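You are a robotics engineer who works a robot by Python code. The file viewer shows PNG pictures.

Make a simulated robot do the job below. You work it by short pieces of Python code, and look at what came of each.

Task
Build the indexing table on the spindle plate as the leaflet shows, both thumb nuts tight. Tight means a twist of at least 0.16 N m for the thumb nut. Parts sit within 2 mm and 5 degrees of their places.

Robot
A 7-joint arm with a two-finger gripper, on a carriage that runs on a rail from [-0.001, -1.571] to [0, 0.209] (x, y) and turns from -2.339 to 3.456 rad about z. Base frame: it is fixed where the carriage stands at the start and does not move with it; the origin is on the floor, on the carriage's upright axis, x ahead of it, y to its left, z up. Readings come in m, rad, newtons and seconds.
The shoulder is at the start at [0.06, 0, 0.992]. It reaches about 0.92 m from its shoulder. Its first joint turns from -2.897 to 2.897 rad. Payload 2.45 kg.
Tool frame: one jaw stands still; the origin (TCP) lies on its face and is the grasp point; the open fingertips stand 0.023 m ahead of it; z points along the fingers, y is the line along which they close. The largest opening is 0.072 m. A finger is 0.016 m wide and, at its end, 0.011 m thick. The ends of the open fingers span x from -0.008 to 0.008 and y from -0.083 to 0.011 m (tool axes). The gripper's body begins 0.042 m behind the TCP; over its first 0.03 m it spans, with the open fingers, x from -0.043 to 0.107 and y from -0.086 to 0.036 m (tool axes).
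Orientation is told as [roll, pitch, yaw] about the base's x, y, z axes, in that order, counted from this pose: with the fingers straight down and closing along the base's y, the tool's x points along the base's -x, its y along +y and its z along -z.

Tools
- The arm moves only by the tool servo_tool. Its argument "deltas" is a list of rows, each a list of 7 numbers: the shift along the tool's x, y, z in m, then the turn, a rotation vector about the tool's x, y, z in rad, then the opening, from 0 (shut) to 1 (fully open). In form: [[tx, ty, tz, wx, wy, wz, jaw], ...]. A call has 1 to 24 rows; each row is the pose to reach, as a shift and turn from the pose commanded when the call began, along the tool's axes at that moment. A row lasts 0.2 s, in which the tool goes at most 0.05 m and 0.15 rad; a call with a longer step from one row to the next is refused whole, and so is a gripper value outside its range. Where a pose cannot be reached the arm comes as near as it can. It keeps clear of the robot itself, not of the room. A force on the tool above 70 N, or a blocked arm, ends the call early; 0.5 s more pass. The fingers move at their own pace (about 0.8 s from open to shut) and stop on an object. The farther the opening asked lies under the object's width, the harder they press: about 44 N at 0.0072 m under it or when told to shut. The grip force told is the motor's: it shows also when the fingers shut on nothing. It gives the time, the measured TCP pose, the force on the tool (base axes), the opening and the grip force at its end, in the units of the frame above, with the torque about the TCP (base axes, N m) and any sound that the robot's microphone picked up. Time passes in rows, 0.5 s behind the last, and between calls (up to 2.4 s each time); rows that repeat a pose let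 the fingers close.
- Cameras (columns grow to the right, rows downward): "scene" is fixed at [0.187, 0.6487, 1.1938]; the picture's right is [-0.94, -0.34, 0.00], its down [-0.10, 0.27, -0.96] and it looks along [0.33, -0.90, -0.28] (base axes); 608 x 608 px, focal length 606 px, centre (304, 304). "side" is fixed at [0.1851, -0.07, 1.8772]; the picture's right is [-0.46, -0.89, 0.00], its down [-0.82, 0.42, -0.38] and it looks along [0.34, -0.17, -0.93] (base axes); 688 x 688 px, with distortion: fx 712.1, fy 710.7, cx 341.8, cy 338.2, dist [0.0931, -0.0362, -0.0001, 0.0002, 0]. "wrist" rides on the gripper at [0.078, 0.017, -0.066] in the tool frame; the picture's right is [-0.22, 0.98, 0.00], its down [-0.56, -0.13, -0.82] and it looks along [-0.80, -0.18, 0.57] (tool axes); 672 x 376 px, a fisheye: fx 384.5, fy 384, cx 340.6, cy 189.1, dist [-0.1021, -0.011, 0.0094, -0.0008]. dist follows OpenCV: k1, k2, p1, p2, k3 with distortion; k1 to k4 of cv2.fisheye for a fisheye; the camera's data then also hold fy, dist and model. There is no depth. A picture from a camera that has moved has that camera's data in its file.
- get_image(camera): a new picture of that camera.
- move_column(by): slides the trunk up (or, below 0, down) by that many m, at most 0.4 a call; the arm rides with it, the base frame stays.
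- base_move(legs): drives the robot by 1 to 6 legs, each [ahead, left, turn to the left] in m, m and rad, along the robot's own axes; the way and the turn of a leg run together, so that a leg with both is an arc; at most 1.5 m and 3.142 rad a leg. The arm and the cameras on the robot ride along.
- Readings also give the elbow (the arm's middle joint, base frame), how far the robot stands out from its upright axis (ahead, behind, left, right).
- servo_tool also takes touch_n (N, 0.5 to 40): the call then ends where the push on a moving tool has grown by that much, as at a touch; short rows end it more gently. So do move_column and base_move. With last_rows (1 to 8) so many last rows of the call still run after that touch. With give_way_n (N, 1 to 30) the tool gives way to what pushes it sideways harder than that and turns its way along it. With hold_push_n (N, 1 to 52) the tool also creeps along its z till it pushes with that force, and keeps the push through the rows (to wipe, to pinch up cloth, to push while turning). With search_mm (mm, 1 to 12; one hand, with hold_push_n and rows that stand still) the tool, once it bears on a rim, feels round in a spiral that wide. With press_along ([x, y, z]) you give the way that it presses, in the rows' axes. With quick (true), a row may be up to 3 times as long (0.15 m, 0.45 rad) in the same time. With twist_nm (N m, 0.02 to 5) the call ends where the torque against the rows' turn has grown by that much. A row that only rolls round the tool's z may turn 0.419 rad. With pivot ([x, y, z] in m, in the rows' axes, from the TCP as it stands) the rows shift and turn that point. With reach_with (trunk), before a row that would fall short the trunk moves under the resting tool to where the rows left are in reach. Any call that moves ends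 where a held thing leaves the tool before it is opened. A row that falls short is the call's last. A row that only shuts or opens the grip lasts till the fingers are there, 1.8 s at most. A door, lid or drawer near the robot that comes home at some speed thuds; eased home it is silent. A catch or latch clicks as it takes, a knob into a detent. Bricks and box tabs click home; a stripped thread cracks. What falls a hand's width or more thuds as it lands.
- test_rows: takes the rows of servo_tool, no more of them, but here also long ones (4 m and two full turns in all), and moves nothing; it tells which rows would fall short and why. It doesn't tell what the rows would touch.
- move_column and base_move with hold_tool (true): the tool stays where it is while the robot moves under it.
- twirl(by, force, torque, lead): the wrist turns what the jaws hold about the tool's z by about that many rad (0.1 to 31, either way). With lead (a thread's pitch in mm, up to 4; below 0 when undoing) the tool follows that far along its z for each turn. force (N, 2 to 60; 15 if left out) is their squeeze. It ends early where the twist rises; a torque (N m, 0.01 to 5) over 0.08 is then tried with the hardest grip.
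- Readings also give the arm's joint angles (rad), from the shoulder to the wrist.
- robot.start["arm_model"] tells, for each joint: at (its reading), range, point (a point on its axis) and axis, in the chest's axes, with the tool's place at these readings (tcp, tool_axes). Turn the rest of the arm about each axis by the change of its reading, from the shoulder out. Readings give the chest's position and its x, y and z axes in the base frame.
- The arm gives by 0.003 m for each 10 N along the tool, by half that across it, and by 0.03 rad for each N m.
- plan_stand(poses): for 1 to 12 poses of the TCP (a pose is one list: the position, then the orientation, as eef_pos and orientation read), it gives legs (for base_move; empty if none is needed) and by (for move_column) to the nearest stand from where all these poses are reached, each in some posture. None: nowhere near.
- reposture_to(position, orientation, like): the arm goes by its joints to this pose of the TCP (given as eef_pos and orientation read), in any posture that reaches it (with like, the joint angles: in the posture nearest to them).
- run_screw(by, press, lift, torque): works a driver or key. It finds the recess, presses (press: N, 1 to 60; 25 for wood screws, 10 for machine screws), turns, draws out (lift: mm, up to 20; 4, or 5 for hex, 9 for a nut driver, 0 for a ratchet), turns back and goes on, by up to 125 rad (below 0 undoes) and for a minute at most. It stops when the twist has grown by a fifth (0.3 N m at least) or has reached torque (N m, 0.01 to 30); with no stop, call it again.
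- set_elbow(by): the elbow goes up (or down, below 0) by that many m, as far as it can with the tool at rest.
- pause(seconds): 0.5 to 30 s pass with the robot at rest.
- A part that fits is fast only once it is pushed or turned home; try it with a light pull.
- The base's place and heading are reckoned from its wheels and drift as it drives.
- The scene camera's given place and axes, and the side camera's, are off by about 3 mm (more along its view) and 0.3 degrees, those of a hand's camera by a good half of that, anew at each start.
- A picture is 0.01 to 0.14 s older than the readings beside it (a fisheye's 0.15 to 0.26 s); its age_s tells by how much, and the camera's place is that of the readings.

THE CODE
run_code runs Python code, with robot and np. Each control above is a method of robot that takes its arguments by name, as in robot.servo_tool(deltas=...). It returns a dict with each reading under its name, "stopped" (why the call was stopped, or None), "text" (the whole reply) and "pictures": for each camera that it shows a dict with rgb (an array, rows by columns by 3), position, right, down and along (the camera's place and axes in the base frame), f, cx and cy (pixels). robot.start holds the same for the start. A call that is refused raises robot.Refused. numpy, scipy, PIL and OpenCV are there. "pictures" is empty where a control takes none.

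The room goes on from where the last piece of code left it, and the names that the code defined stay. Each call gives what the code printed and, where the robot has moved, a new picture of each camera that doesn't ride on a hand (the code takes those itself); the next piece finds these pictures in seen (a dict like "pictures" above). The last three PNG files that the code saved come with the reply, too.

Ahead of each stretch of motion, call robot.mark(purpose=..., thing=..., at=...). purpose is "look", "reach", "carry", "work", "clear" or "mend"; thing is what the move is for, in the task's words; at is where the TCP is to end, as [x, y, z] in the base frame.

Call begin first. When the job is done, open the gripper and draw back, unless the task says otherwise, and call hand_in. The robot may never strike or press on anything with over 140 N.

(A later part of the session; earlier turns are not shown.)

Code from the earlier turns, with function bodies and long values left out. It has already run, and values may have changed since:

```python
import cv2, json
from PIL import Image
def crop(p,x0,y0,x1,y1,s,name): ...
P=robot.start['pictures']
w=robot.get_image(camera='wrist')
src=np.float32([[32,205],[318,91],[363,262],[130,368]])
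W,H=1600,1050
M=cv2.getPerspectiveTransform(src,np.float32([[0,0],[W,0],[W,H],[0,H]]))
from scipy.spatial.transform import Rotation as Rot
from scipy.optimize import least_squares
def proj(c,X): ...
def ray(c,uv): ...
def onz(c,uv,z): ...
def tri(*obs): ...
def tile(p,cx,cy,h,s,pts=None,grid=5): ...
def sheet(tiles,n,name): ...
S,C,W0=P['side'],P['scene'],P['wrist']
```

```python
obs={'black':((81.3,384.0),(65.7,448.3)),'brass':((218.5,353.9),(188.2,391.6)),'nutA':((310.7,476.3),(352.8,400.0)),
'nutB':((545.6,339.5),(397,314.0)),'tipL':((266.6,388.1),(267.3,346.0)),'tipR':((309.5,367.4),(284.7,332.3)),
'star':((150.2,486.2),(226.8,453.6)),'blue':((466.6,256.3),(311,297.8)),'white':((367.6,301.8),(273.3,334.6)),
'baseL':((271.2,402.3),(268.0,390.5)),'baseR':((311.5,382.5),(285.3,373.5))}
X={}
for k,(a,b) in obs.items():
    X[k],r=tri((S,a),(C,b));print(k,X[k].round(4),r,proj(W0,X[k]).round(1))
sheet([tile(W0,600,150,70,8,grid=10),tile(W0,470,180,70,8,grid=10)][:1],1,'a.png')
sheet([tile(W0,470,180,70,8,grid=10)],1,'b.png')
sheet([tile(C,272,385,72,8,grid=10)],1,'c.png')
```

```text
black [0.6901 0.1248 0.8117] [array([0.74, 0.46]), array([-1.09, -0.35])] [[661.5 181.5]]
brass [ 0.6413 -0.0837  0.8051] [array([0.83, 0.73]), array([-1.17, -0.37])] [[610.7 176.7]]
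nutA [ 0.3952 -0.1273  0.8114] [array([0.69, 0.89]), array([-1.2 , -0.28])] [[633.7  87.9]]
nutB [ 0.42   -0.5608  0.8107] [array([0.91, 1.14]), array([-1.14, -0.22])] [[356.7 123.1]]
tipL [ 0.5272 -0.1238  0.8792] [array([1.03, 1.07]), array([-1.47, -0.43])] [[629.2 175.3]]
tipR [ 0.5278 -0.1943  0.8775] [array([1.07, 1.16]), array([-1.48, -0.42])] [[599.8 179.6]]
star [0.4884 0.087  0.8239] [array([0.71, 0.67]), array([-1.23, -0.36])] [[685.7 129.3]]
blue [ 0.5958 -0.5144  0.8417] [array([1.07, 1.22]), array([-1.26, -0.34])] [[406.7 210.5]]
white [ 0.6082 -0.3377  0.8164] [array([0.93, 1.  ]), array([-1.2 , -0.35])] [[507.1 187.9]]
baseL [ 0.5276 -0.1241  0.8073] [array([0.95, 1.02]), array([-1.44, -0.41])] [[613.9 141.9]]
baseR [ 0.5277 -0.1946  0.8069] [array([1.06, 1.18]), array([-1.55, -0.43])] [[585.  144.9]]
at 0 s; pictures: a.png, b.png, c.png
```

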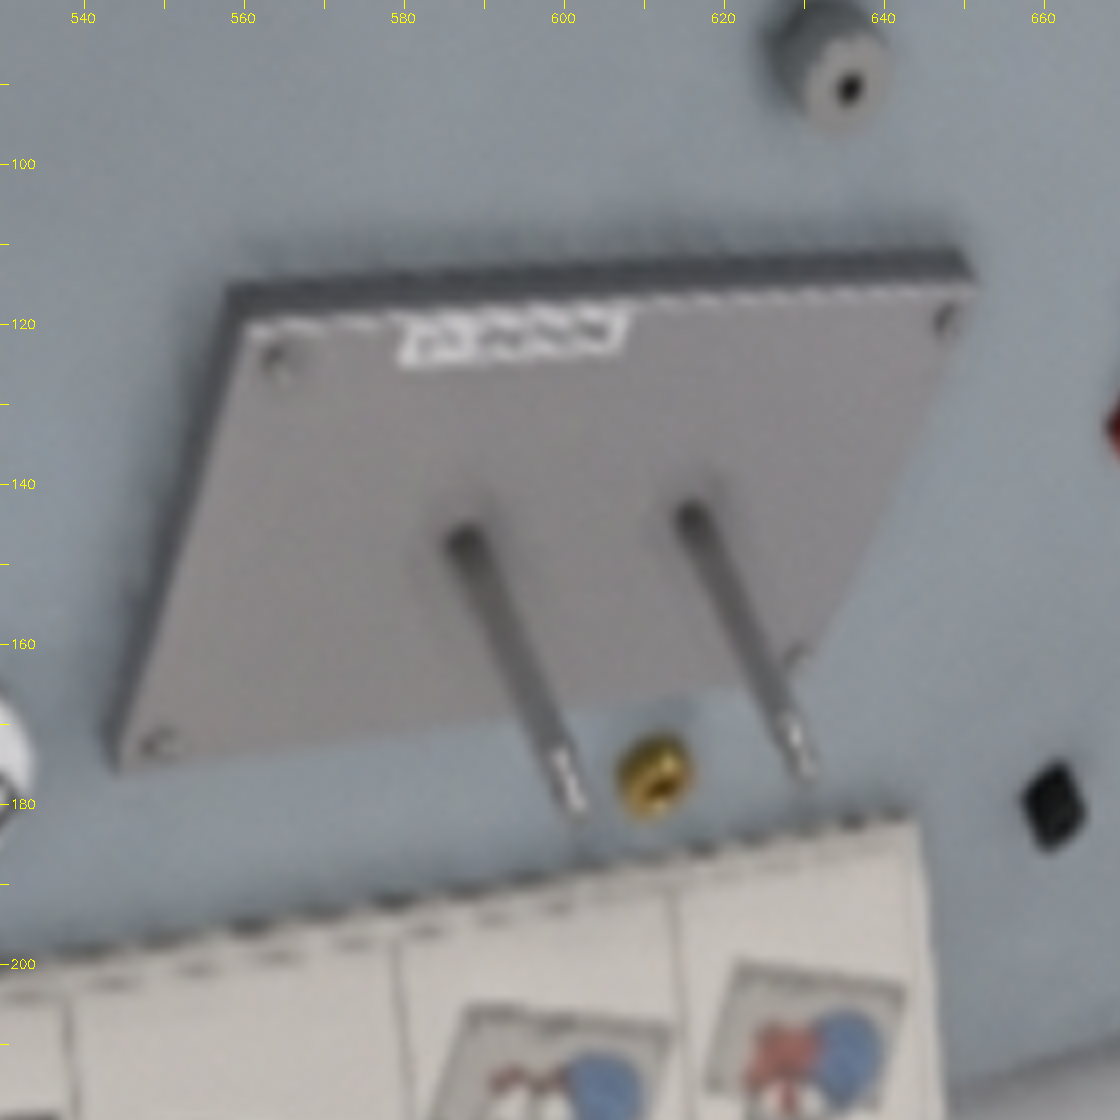

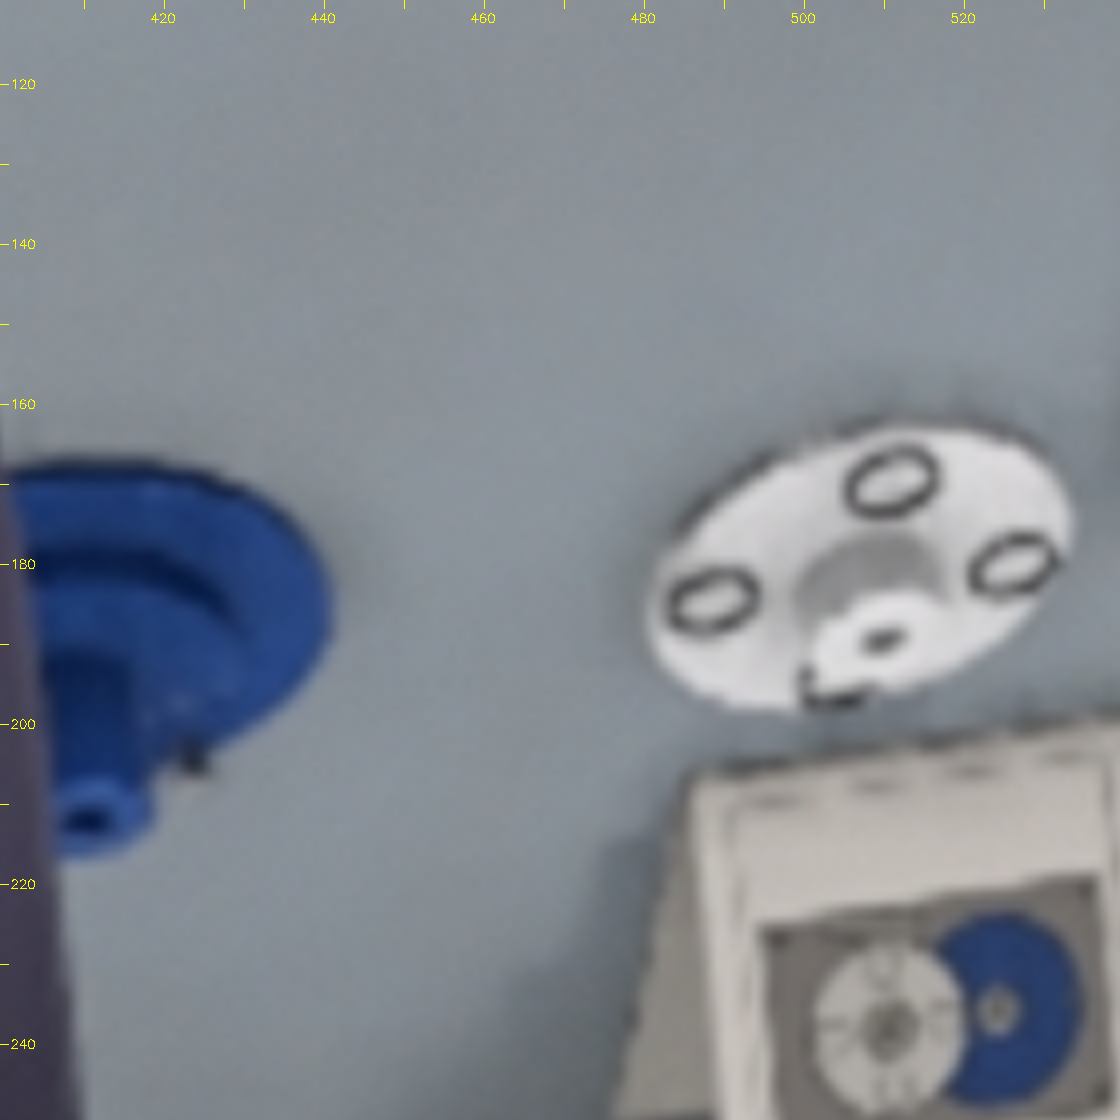

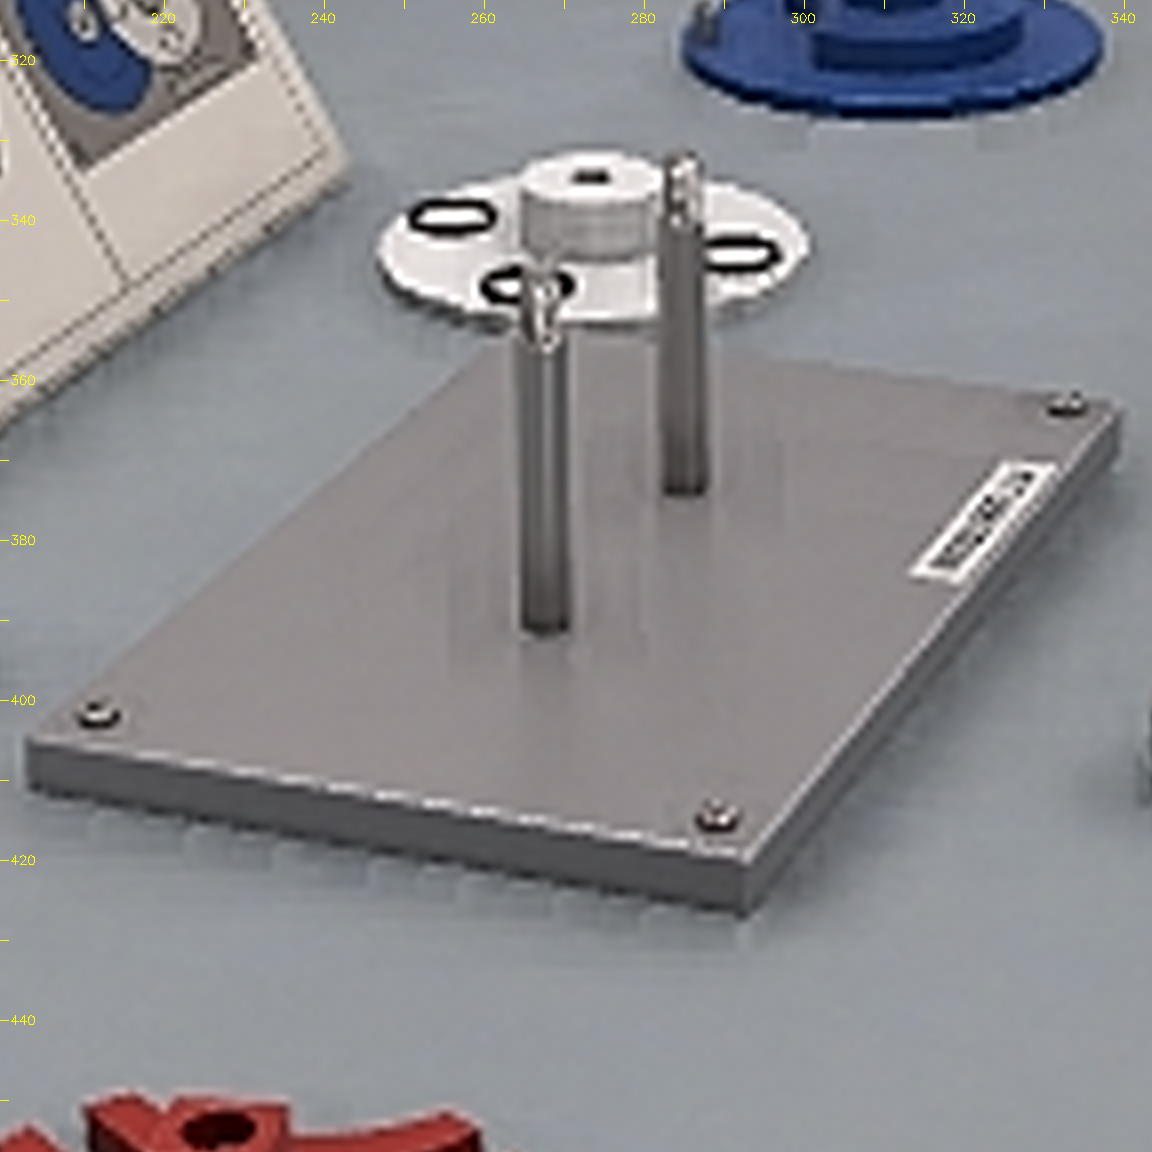

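```python
obs.update({'scrFL':((249.3,455.9),(289.0,414.2)),'scrBL':((217.6,388.5),(211.8,401.5)),'scrFR':((366.2,397.5),(332.8,362.8)),
 'lfBL':((130,368),(108,431)),'lfBR':((363,262),(243.5,332.5)),'lfTR':((318,91),(169,197))})
for k in ['scrFL','scrBL','scrFR','lfBL','lfBR','lfTR']:
    X[k],r=tri((S,obs[k][0]),(C,obs[k][1]));print(k,X[k].round(4),r,proj(W0,X[k]).round(1))
print('lfTL',onz(S,(32,205),X['lfTR'][2]))
def yawpose(p,yaw=0): return list(p)+[0,0,yaw]
ps=[yawpose((0.641,-0.07,0.823)),yawpose((0.69,0.137,0.827)),yawpose((0.527,-0.11,0.93)),yawpose((0.6,-0.5,0.84),-1.0),yawpose((0.6,-0.5,0.93),-1.0),yawpose((0.488,0.1,0.84)),yawpose((0.608,-0.32,0.83)),yawpose((0.395,-0.115,0.825)),yawpose((0.42,-0.55,0.825))]
r=robot.plan_stand(poses=ps);print(r)
crop(C,500,80,608,220,8,'a.png')
```

```text
scrFL [ 0.4667 -0.0586  0.809 ] [array([0.47, 0.49]), array([-0.78, -0.2 ])] [[646.6 117.5]]
scrBL [ 0.5872 -0.059   0.8085] [array([0.65, 0.58]), array([-0.96, -0.29])] [[627.6 160.3]]
scrFR [ 0.4665 -0.2593  0.809 ] [array([0.65, 0.77]), array([-0.97, -0.23])] [[562.4 122.9]]
lfBL [0.6863 0.0504 0.7985] [array([0.96, 0.71]), array([-1.39, -0.45])] [[642.4 179.5]]
lfBR [ 0.6849 -0.3699  0.8007] [array([0.72, 0.73]), array([-0.9 , -0.27])] [[483.7 206.4]]
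lfTR [ 0.8361 -0.3699  1.0598] [array([1.52, 1.45]), array([-1.43, -0.64])] [[491.1 355.3]]
lfTL [[0.83976956 0.05186674 1.05979325]]
{'stopped': None, 'text': 'legs: [[-0.0001, -0.1506, 0.0]]\nby: 0.0', 'legs': [[-0.0001, -0.1506, 0.0]], 'by': 0.0, 'pictures': {}}
at 0 s; pictures: scene, side, a.png
```

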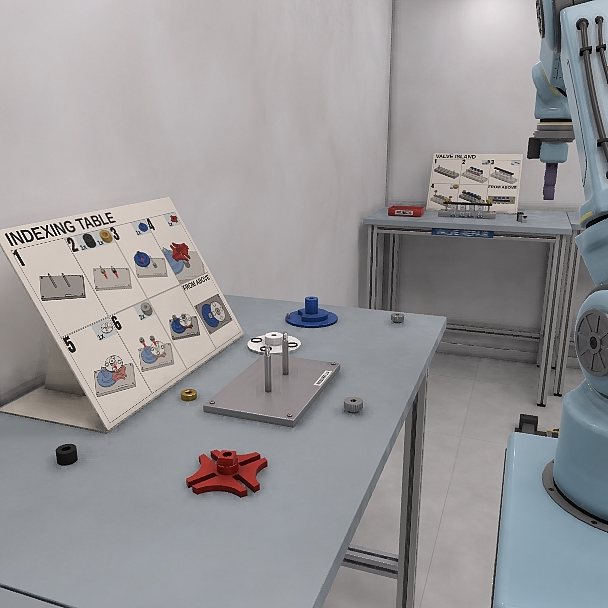

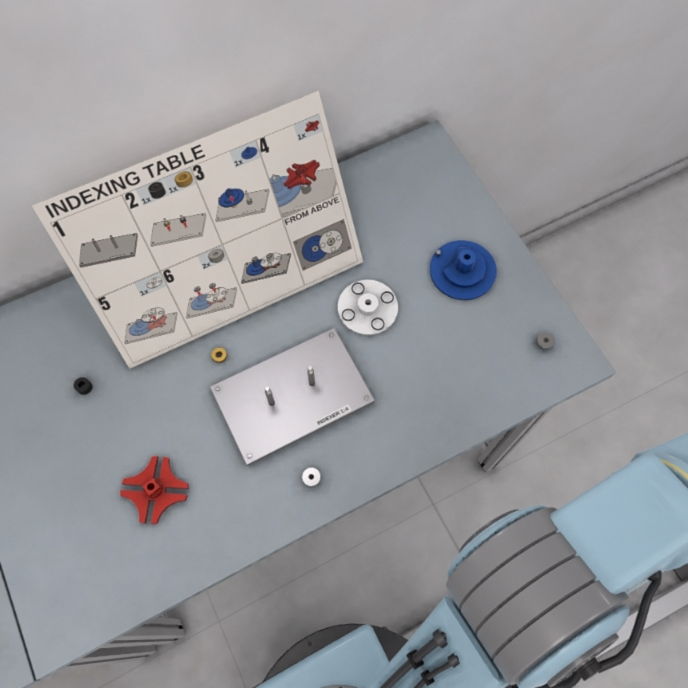

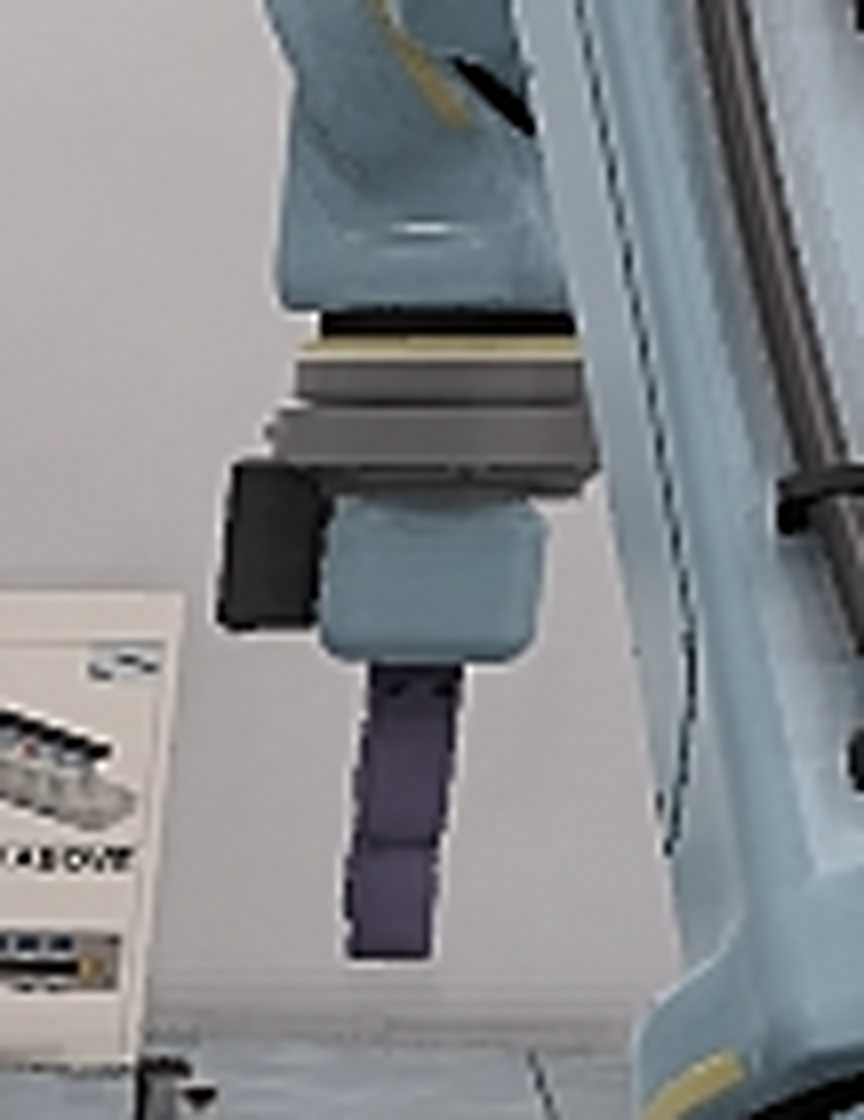

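```python
from scipy.interpolate import CubicSpline, PchipInterpolator
R0=np.diag([-1.,1.,-1.])
def Rof(o): return Rot.from_euler('xyz',o).as_matrix()@R0
def Ry(yaw): return Rof([0,0,yaw])
st={'r':robot.start,'jaw':1.0}
LOG=[]
def show(r):
    print({k:r.get(k) for k in ('time','eef_pos','orientation','contact_force','moment','gripper_width','grip_force','stopped')})
def upd(r,v=True):
    st['r']=r;LOG.append({k:x for k,x in r.items() if k!='pictures'})
    if v: show(r)
    return r
def cur(): return np.array(st['r']['eef_pos']),Rof(st['r']['orientation'])
def rel(p,R,jaw,base=None):
    p0,Rc=base if base is not None else cur()
    return [float(x) for x in list(Rc.T@(np.array(p)-p0))+list(Rot.from_matrix(Rc.T@R).as_rotvec())+[jaw]]
def blend(pts,rad):
    pts=[np.array(p,float) for p in pts];out=[pts[0]]
    for i in range(1,len(pts)-1):
        a,b,c=pts[i-1],pts[i],pts[i+1];rr=rad[i-1] if hasattr(rad,'__len__') else rad
        la,lc=np.linalg.norm(a-b),np.linalg.norm(c-b)
        p=b+(a-b)/la*min(rr,la*(0.5 if i>1 else 0.9));q=b+(c-b)/lc*min(rr,lc*(0.5 if i<len(pts)-2 else 0.9))
        for t in np.linspace(0,1,15): out.append((1-t)**2*p+2*t*(1-t)*b+t*t*q)
    out.append(pts[-1]);return np.array(out)
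def path(pts,yaw,jaw=None,rad=0.06,vmax=0.042,n=None,turn=(0,1),jw=(0,1),base=None,Rend=None):
    p0,Rc=base if base is not None else cur()
    c=blend([p0]+list(pts),rad);s=np.r_[0,np.cumsum(np.linalg.norm(np.diff(c,axis=0),axis=1))];L=s[-1]
    Re=Ry(yaw) if Rend is None else Rend
    w=Rot.from_matrix(Re@Rc.T).as_rotvec()
    j0=st['jaw'];j1=j0 if jaw is None else jaw
    def make(n):
        k=min(4,n/2);t=np.arange(n)+0.5
        v=np.minimum(1,np.minimum(t,n-t)/k);u=np.cumsum(v)/v.sum()
        rows=[];ab=[]
        for x in u:
            p=np.array([np.interp(x*L,s,c[:,i]) for i in range(3)])
            f=np.clip((x-turn[0])/(turn[1]-turn[0]),0,1);g=np.clip((x-jw[0])/(jw[1]-jw[0]),0,1)
            R=Rot.from_rotvec(w*f).as_matrix()@Rc
            rows.append(rel(p,R,j0+(j1-j0)*g,(p0,Rc)));ab.append(p)
        d=np.diff(np.vstack([np.zeros(7),rows]),axis=0)
        return rows,np.linalg.norm(d[:,:3],axis=1).max(),np.linalg.norm(d[:,3:6],axis=1).max()
    if n: return make(n)[0]
    for n in range(2,80):
        rows,a,b=make(n)
        if a<=vmax and b<=0.14: return rows
def go(rows,v=True,**kw):
    r=robot.servo_tool(deltas=rows,**kw);st['jaw']=rows[-1][6];return upd(r,v)
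WP={}
def wpic(name):
    p=robot.get_image(camera='wrist')['pictures']['wrist'];p['tcp'],p['R']=cur();WP[name]=p
    print('cam in tool',(p['R'].T@(p['position']-p['tcp'])).round(4),(p['R'].T@p['along']).round(4));return p
W0['tcp'],W0['R']=cur();WP['w0']=W0
robot.mark(purpose='reach',thing='brass spacer',at=[0.643,-0.07,0.823])
r=upd(robot.base_move(legs=[[0,-0.15,0]]));print(r['text'])
rows=path([(0.42,-0.33,1.02),(0.585,-0.085,0.955),(0.622,-0.066,0.875)],-0.2,jaw=0.62,rad=[0.2,0.06],vmax=0.047)
print(len(rows));t=robot.test_rows(deltas=rows);print(t['text'])
```

```text
{'time': 1.5, 'eef_pos': [0.153, -0.6714, 1.0929], 'orientation': [0.001, 0.0, 0.0], 'contact_force': [-0.3, -0.3, -0.2], 'moment': [0.0, -0.03, -0.02], 'gripper_width': 0.0719, 'grip_force': 0.0, 'stopped': None}
time: 1.5
eef_pos: [0.153, -0.6714, 1.0929]
orientation: [0.001, 0.0, 0.0]
contact_force: [-0.3, -0.3, -0.2]
moment: [0.0, -0.03, -0.02]
gripper_width: 0.0719
grip_force: 0.0
joint angles: [1.082, 0.485, -0.476, 1.443, -0.211, 1.504, -2.018]
elbow: [0.1475, -0.3503, 1.3365]
trunk travel left (down, up): [-0.475, 0.115]
robot x, y, heading: [0.0022, -0.148, -0.003]
stands out: [0.219, 0.228, 0.567, 1.633]
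chest position: [0.0004, -0.1483, 0.9915]
chest axes: [[1.0, 0.0, 0.0], [0.0, 1.0, 0.0001], [0.0, -0.0001, 1.0]]
22
every row is in reach
at 2 s; pictures: scene, side
```

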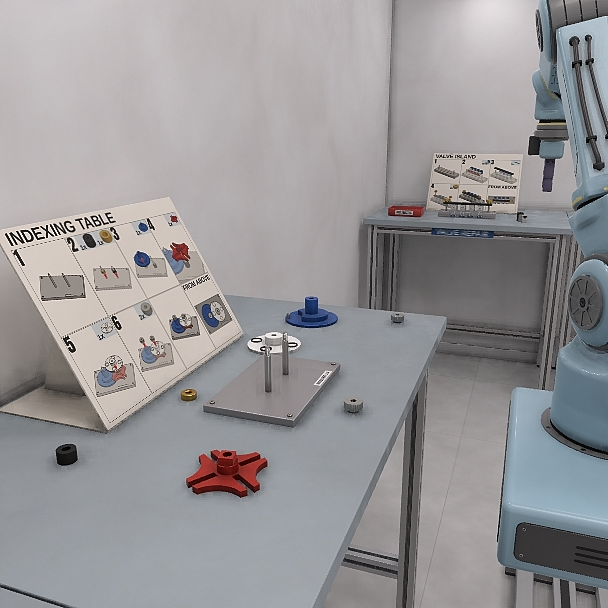

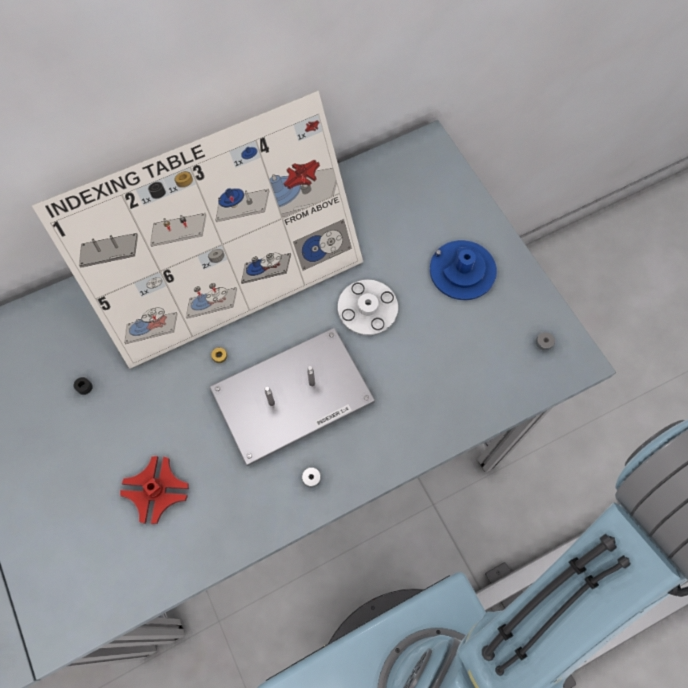

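```python
wpic('w1')
def setcmd(rows,base):
    p0,Rc=base;x=np.array(rows[-1]);st['cmd']=(p0+Rc@x[:3],Rc@Rot.from_rotvec(x[3:6]).as_matrix())
st['cmd']=(np.array([0.153,-0.671,1.0924]),Ry(0))
def mv(pts,yaw,jaw=None,kw={},**k):
    b=st['cmd'];rows=path(pts,yaw,jaw,base=b,**k)
    r=go(rows,**kw);setcmd(rows,b)
    print('rows',len(rows),'meas-cmd mm',((cur()[0]-st['cmd'][0])*1000).round(1),'rot',Rot.from_matrix(cur()[1]@st['cmd'][1].T).as_rotvec().round(4))
    return r
r=mv([(0.42,-0.33,1.02),(0.585,-0.085,0.955),(0.622,-0.066,0.875)],-0.2,jaw=0.62,rad=[0.2,0.06],vmax=0.047)
print(r['text'])
p=wpic('b1');crop(p,0,0,672,376,2,'a.png');crop(WP['w1'],0,0,672,376,2,'b.png')
```

```text
cam in tool [ 0.0787  0.019  -0.0642] [-0.8003 -0.1786  0.5723]
{'time': 6.5, 'eef_pos': [0.6211, -0.0674, 0.8736], 'orientation': [0.002, 0.003, -0.198], 'contact_force': [0.4, -0.2, -0.6], 'moment': [0.02, 0.02, -0.04], 'gripper_width': 0.045, 'grip_force': 0.1, 'stopped': None}
rows 22 meas-cmd mm [-0.9 -1.4 -1.4] rot [0.0026 0.0025 0.002 ]
time: 6.5
eef_pos: [0.6211, -0.0674, 0.8736]
orientation: [0.002, 0.003, -0.198]
contact_force: [0.4, -0.2, -0.6]
moment: [0.02, 0.02, -0.04]
gripper_width: 0.045
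grip_force: 0.1
joint angles: [-0.251, 0.777, -0.168, 1.576, -0.082, 0.937, -0.035]
elbow: [0.364, -0.0755, 1.2554]
joints allow a turn about the tool's z of: [4.712, -3.665]
trunk travel left (down, up): [-0.475, 0.115]
robot x, y, heading: [-0.0016, -0.1506, 0.002]
stands out: [0.675, 0.228, 0.568, 1.632]
chest position: [0.001, -0.1499, 0.9909]
chest axes: [[1.0, 0.0, 0.0], [0.0, 1.0, 0.0], [0.0, 0.0, 1.0]]
cam in tool [ 0.0777  0.0185 -0.0664] [-0.7999 -0.1772  0.5732]
at 7 s; pictures: scene, side, a.png, b.png
```

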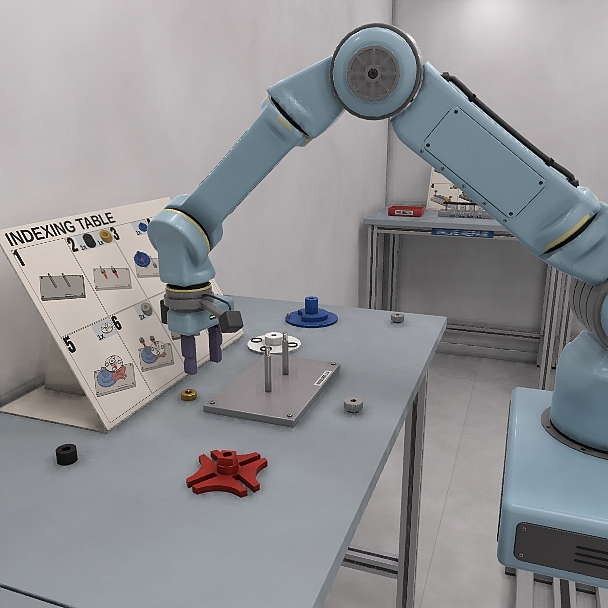

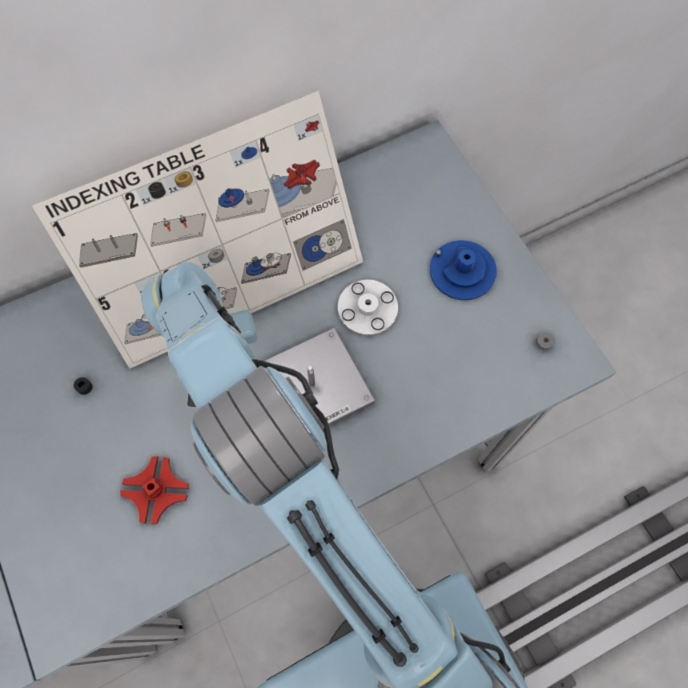

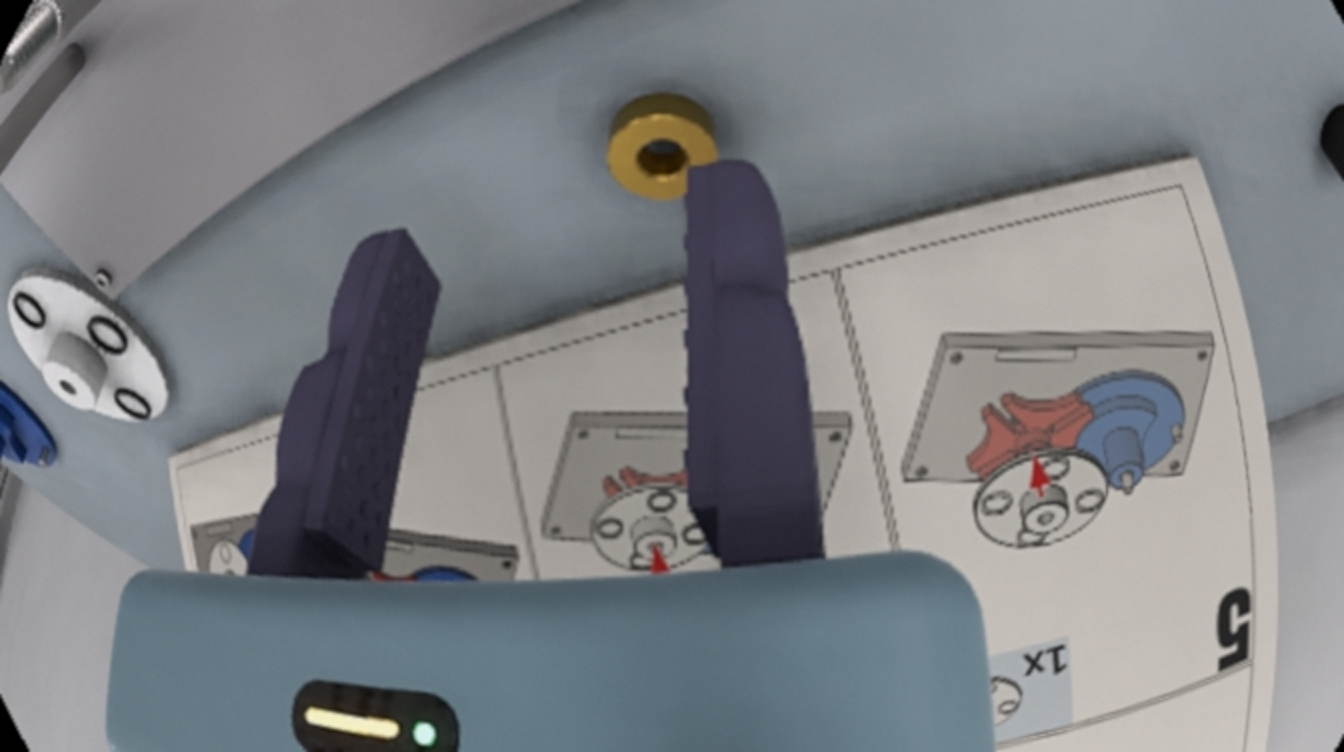

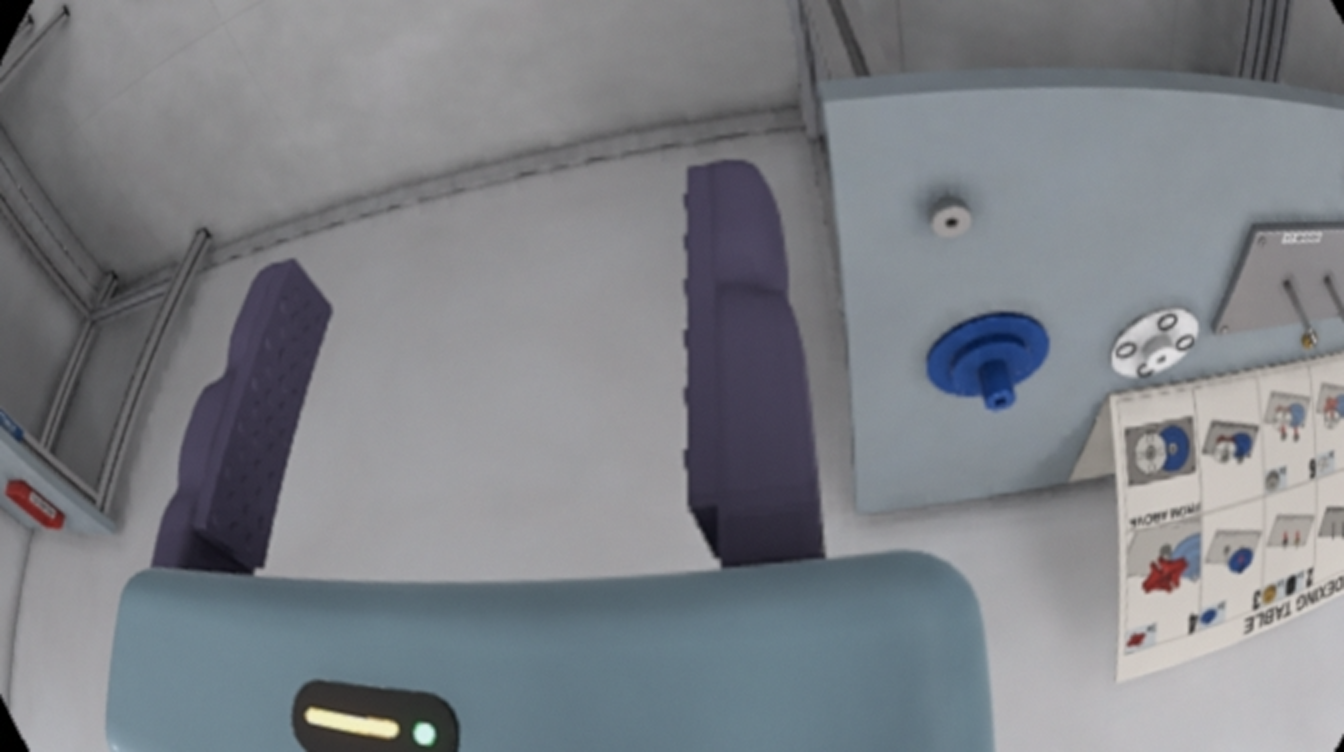

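```python
for k,p in WP.items(): print(k,p['position'],p['right'],p['down'],p['along'],p['tcp'])
p=WP['b1']
MT=np.array([0.078,0.0175,-0.0655]);MR=(W0['R'].T@np.array([W0['right'],W0['down'],W0['along']]).T)
print(MR)
def toolcam(mt=None,mr=None):
    mr=MR if mr is None else mr
    c=dict(W0);c.update(position=MT if mt is None else mt,right=mr[:,0],down=mr[:,1],along=mr[:,2]);return c
TC=toolcam()
fp=[(0.008,0,0.023),(-0.008,0,0.023),(0.008,0.011,0.023),(0.008,0,0),(0.008,-0.045,0.023),(-0.008,-0.045,0.023),(0.008,-0.056,0.023)]
q=proj(TC,fp);print(q)
sheet([tile(p,345,85,45,8,q),tile(p,205,130,45,8,q)],2,'a.png')
q=proj(p,[X['brass'],X['white'],X['tipR'],X['baseR']]);print(q)
sheet([tile(p,331,75,40,9,q),tile(p,45,175,40,9,q),tile(p,40,40,40,9,q),tile(WP['w1'],490,150,60,6,proj(WP['w1'],list(X.values())),grid=10)],2,'b.png')
crop(seen['scene'],130,260,310,420,7,'c.png')
```

```text
w0 [ 0.0764 -0.5048  1.1564] [ 2.183e-01  9.759e-01 -5.000e-04] [ 0.5593 -0.1247  0.8195] [ 0.7997 -0.1791 -0.573 ] [ 0.153  -0.5219  1.0919]
w1 [ 0.0743 -0.6525  1.1571] [ 2.166e-01  9.763e-01 -9.000e-04] [ 0.5591 -0.1233  0.8198] [ 0.8003 -0.178  -0.5725] [ 0.153  -0.6714  1.0929]
b1 [ 0.5487 -0.0341  0.9403] [0.4041 0.9147 0.0014] [ 0.5264 -0.2338  0.8174] [ 0.748  -0.3296 -0.576 ] [ 0.6211 -0.0674  0.8736]
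[[-2.18300000e-01 -5.59300000e-01 -7.99700000e-01]
 [ 9.75900012e-01 -1.25519438e-01 -1.78526911e-01]
 [-4.75900087e-04 -8.19374890e-01  5.73178813e-01]]
[[334.37561588  83.76831999]
 [345.71155774 120.50187712]
 [371.04066502  77.86570399]
 [333.37781164 140.49402204]
 [202.69293396 112.28556156]
 [222.28325794 142.77125178]
 [177.01610452 119.29172571]]
[[322.20983448  75.81866192]
 [ 33.96769172 190.30368262]
 [-33.28630486 129.23987711]
 [ 37.43037259  28.3421844 ]]
at 7 s; pictures: a.png, b.png, c.png
```

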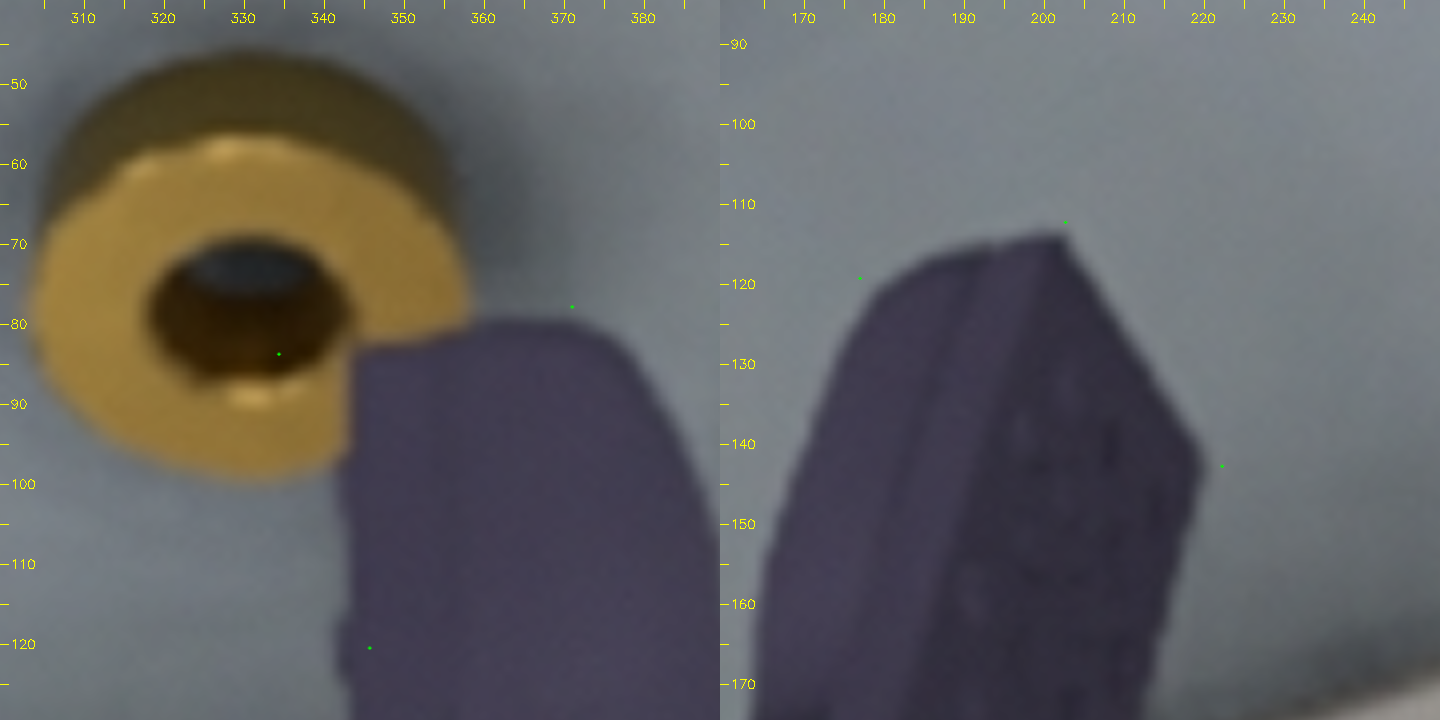

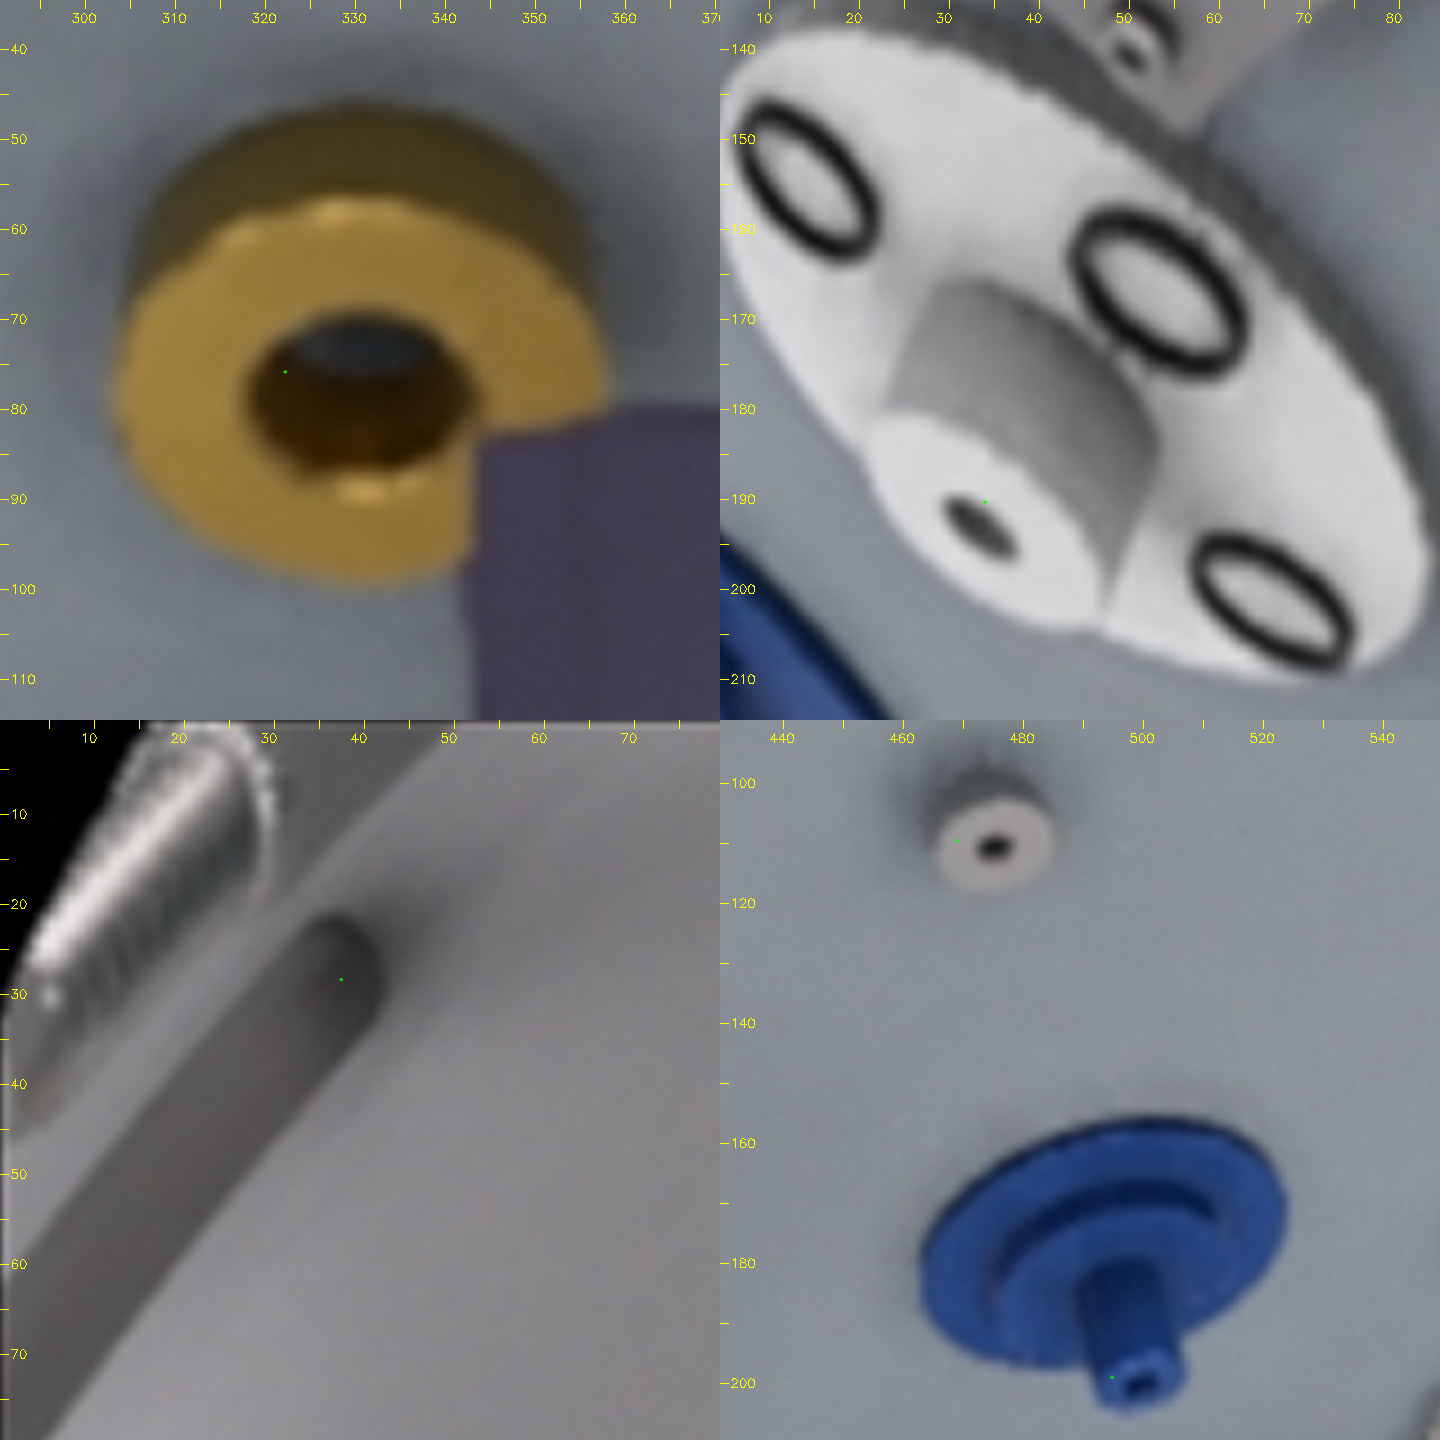

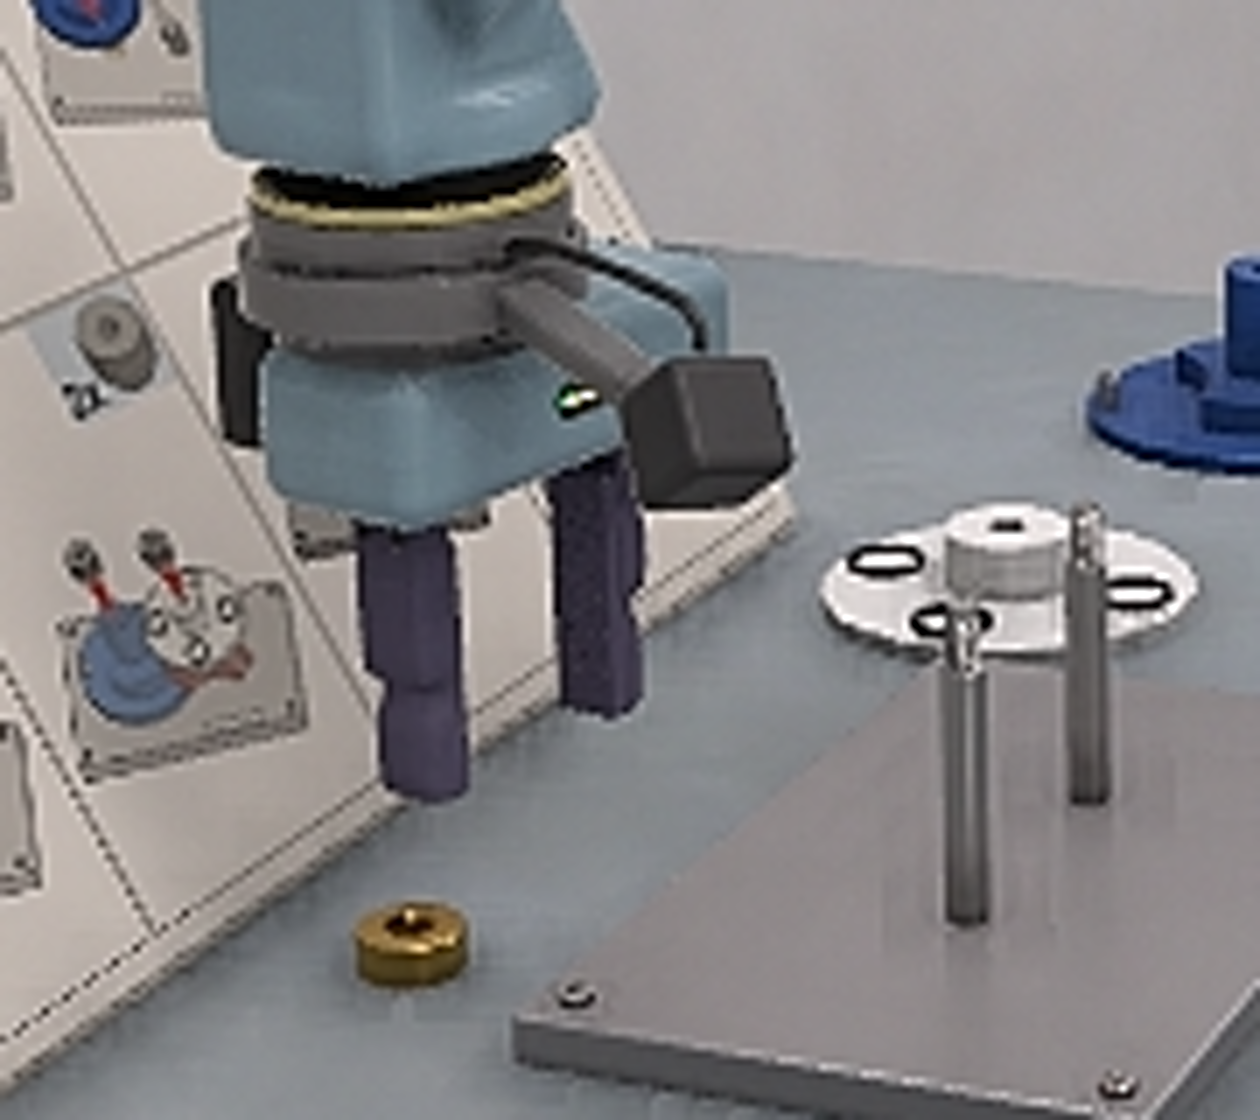

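```python
from scipy.ndimage import map_coordinates, gaussian_filter
CAM={'S':S,'C':C}
OB=[]
for k,(a,b) in obs.items():
    if k.startswith('lf'): continue
    s=1.0 if k.startswith(('tip','base','scr')) else 0.4
    OB+= [('S',k,a,s*0.7),('C',k,b,s*0.7)]
OB+=[('S','scrBR',(331.1,334.7),0.5)]
X['scrBR']=np.array([0.587,-0.259,0.809])
OB+=[('w0','nutA',(635.6,90.5),.4),('w0','brass',(612,177.3),.7),('w0','white',(509.7,189.3),.4),('w0','blue',(410.5,212),.4),('w0','baseR',(587.3,147),.7),('w0','baseL',(615.8,144),.7),
 ('w1','nutB',(475.2,110.7),.3),('w1','blue',(499.4,200.1),.3),
 ('b1','brass',(330.5,78.5),.4),('b1','white',(33.5,193.2),.4),('b1','baseR',(37,28.5),1.0),('b1','scrBR',(49.8,140.5),1.0)]
def axes(c): return np.array([c['right'],c['down'],c['along']]).T
def orth(A):
    u,_,v=np.linalg.svd(A);return u@v
MR=orth(MR)
def mk(c,pos,A):
    d=dict(c);d.update(position=pos,right=A[:,0],down=A[:,1],along=A[:,2]);return d
def nomcam(k):
    c=WP[k];A1=orth(axes(c));A2=c['R']@MR
    A=orth(A1+A2);pos=0.5*(c['position']+c['tcp']+c['R']@MT)
    return pos,A
CAL={};SOL={}
VERT=[('tipL','baseL'),('tipR','baseR')]
def BA(v=True):
    ws=sorted({o[0] for o in OB if o[0] in WP});ks=sorted({o[1] for o in OB})
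    nom={k:nomcam(k) for k in ws}
    def build(x):
        cs={}
        for i,k in enumerate(['S','C']):
            d=x[6*i:6*i+6];cs[k]=mk(CAM[k],CAM[k]['position']+d[:3],Rot.from_rotvec(d[3:]).as_matrix()@orth(axes(CAM[k])))
        m=x[12:18]
        for i,k in enumerate(ws):
            d=x[18+6*i:24+6*i];pos,A=nom[k];Rt=A@MR.T
            cs[k]=mk(WP[k],pos+Rt@m[:3]+d[:3],Rot.from_rotvec(d[3:]).as_matrix()@Rt@Rot.from_rotvec(m[3:]).as_matrix()@MR)
        pts={k:x[18+6*len(ws)+3*i:][:3] for i,k in enumerate(ks)}
        return cs,pts,m
    def res(x):
        cs,pts,m=build(x)
        r=[x[0:3]/.004,x[3:6]/.005,x[6:9]/.004,x[9:12]/.005,m[:3]/.0017,m[3:]/.003]
        for i,k in enumerate(ws):
            d=x[18+6*i:24+6*i];f=3 if k=='w0' else 1
            r+=[d[:3]/(.0005*f),d[3:]/(.0009*f)]
        for c,k,uv,s in OB: r.append((proj(cs[c],pts[k])[0]-uv)/s)
        for a,b in VERT: r.append((pts[a]-pts[b])[:2]/.0002)
        r.append([(pts['tipL'][2]-pts['tipR'][2])/.0002,(pts['baseL'][2]-pts['baseR'][2])/.0002,(pts['nutA'][2]-pts['nutB'][2])/.0002])
        r.append([(pts[k][2]-pts['scrFL'][2])/.0003 for k in('scrBL','scrFR','scrBR')])
        return np.concatenate(r)
    x0=np.r_[np.zeros(18+6*len(ws)),np.concatenate([X[k] for k in ks])]
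    s=least_squares(res,x0,x_scale=1e-3,loss='soft_l1',f_scale=2)
    cs,pts,m=build(s.x);CAL.update(cs);X.update(pts);SOL['m']=m
    cov=np.linalg.inv(s.jac.T@s.jac);sd=np.sqrt(np.diag(cov))
    global TC
    TC=toolcam(MT+m[:3],Rot.from_rotvec(m[3:]).as_matrix()@MR)
    if v:
        print('cost',round(s.cost,1),'mount',(m*1000).round(1),(sd[12:18]*1000).round(1),'S',(s.x[:6]*1000).round(1),'C',(s.x[6:12]*1000).round(1))
        for i,k in enumerate(ks): print(k,pts[k].round(4),(sd[18+6*len(ws)+3*i:][:3]*1000).round(1))
        for c,k,uv,sg in OB:
            e=proj(cs[c],pts[k])[0]-uv
            if np.abs(e).max()>2*sg: print('  res',c,k,e.round(1))
def wcam(k):
    if k in CAL: return CAL[k]
    pos,A=nomcam(k);Rt=A@MR.T;m=SOL['m']
    return mk(WP[k],pos+Rt@m[:3],Rt@Rot.from_rotvec(m[3:]).as_matrix()@MR)
def circ(c,r,a=None):
    a=np.linspace(0,2*np.pi,48,endpoint=False) if a is None else np.array(a)
    return np.array(c)+r*np.stack([np.cos(a),np.sin(a),0*a],1)
BA()
p=wcam('b1');b=X['brass']
q=np.vstack([proj(p,circ(b,0.011)),proj(p,circ(b,0.0045)),proj(p,circ(b-[0,0,0.008],0.011))])
sheet([tile(p,331,75,40,12,q)],1,'a.png')
```

```text
cost 5.2 mount [ 0.3 -0.3  0.   0.2 -0.2 -0.6] [1.5 1.5 1.5 1.9 2.1 1.6] S [-0.3  0.3 -1.1  3.   0.  -2.1] C [ 2.1  1.   1.4 -1.4 -0.7  0.6]
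baseL [ 0.5273 -0.1205  0.8112] [1.7 1.7 1.8]
baseR [ 0.5273 -0.1903  0.8112] [1.7 1.7 1.8]
black [0.6896 0.1273 0.8153] [1.8 1.7 2. ]
blue [ 0.5945 -0.5083  0.8464] [1.8 1.8 1.8]
brass [ 0.6406 -0.0803  0.8088] [1.7 1.6 1.9]
nutA [ 0.3955 -0.1236  0.8154] [1.6 1.6 1.7]
nutB [ 0.4194 -0.5542  0.8154] [1.8 1.8 1.7]
scrBL [ 0.5865 -0.0554  0.8132] [1.8 1.9 1.8]
scrBR [ 0.5861 -0.2551  0.8133] [1.8 1.8 1.8]
scrFL [ 0.4667 -0.0551  0.8132] [1.8 1.9 1.8]
scrFR [ 0.4662 -0.2549  0.8132] [1.8 2.  1.8]
star [0.4886 0.0898 0.8275] [1.7 1.7 1.8]
tipL [ 0.5273 -0.1205  0.882 ] [1.7 1.7 1.8]
tipR [ 0.5273 -0.1903  0.882 ] [1.7 1.7 1.9]
white [ 0.6071 -0.333   0.8205] [1.7 1.7 1.8]
at 7 s; pictures: a.png
```

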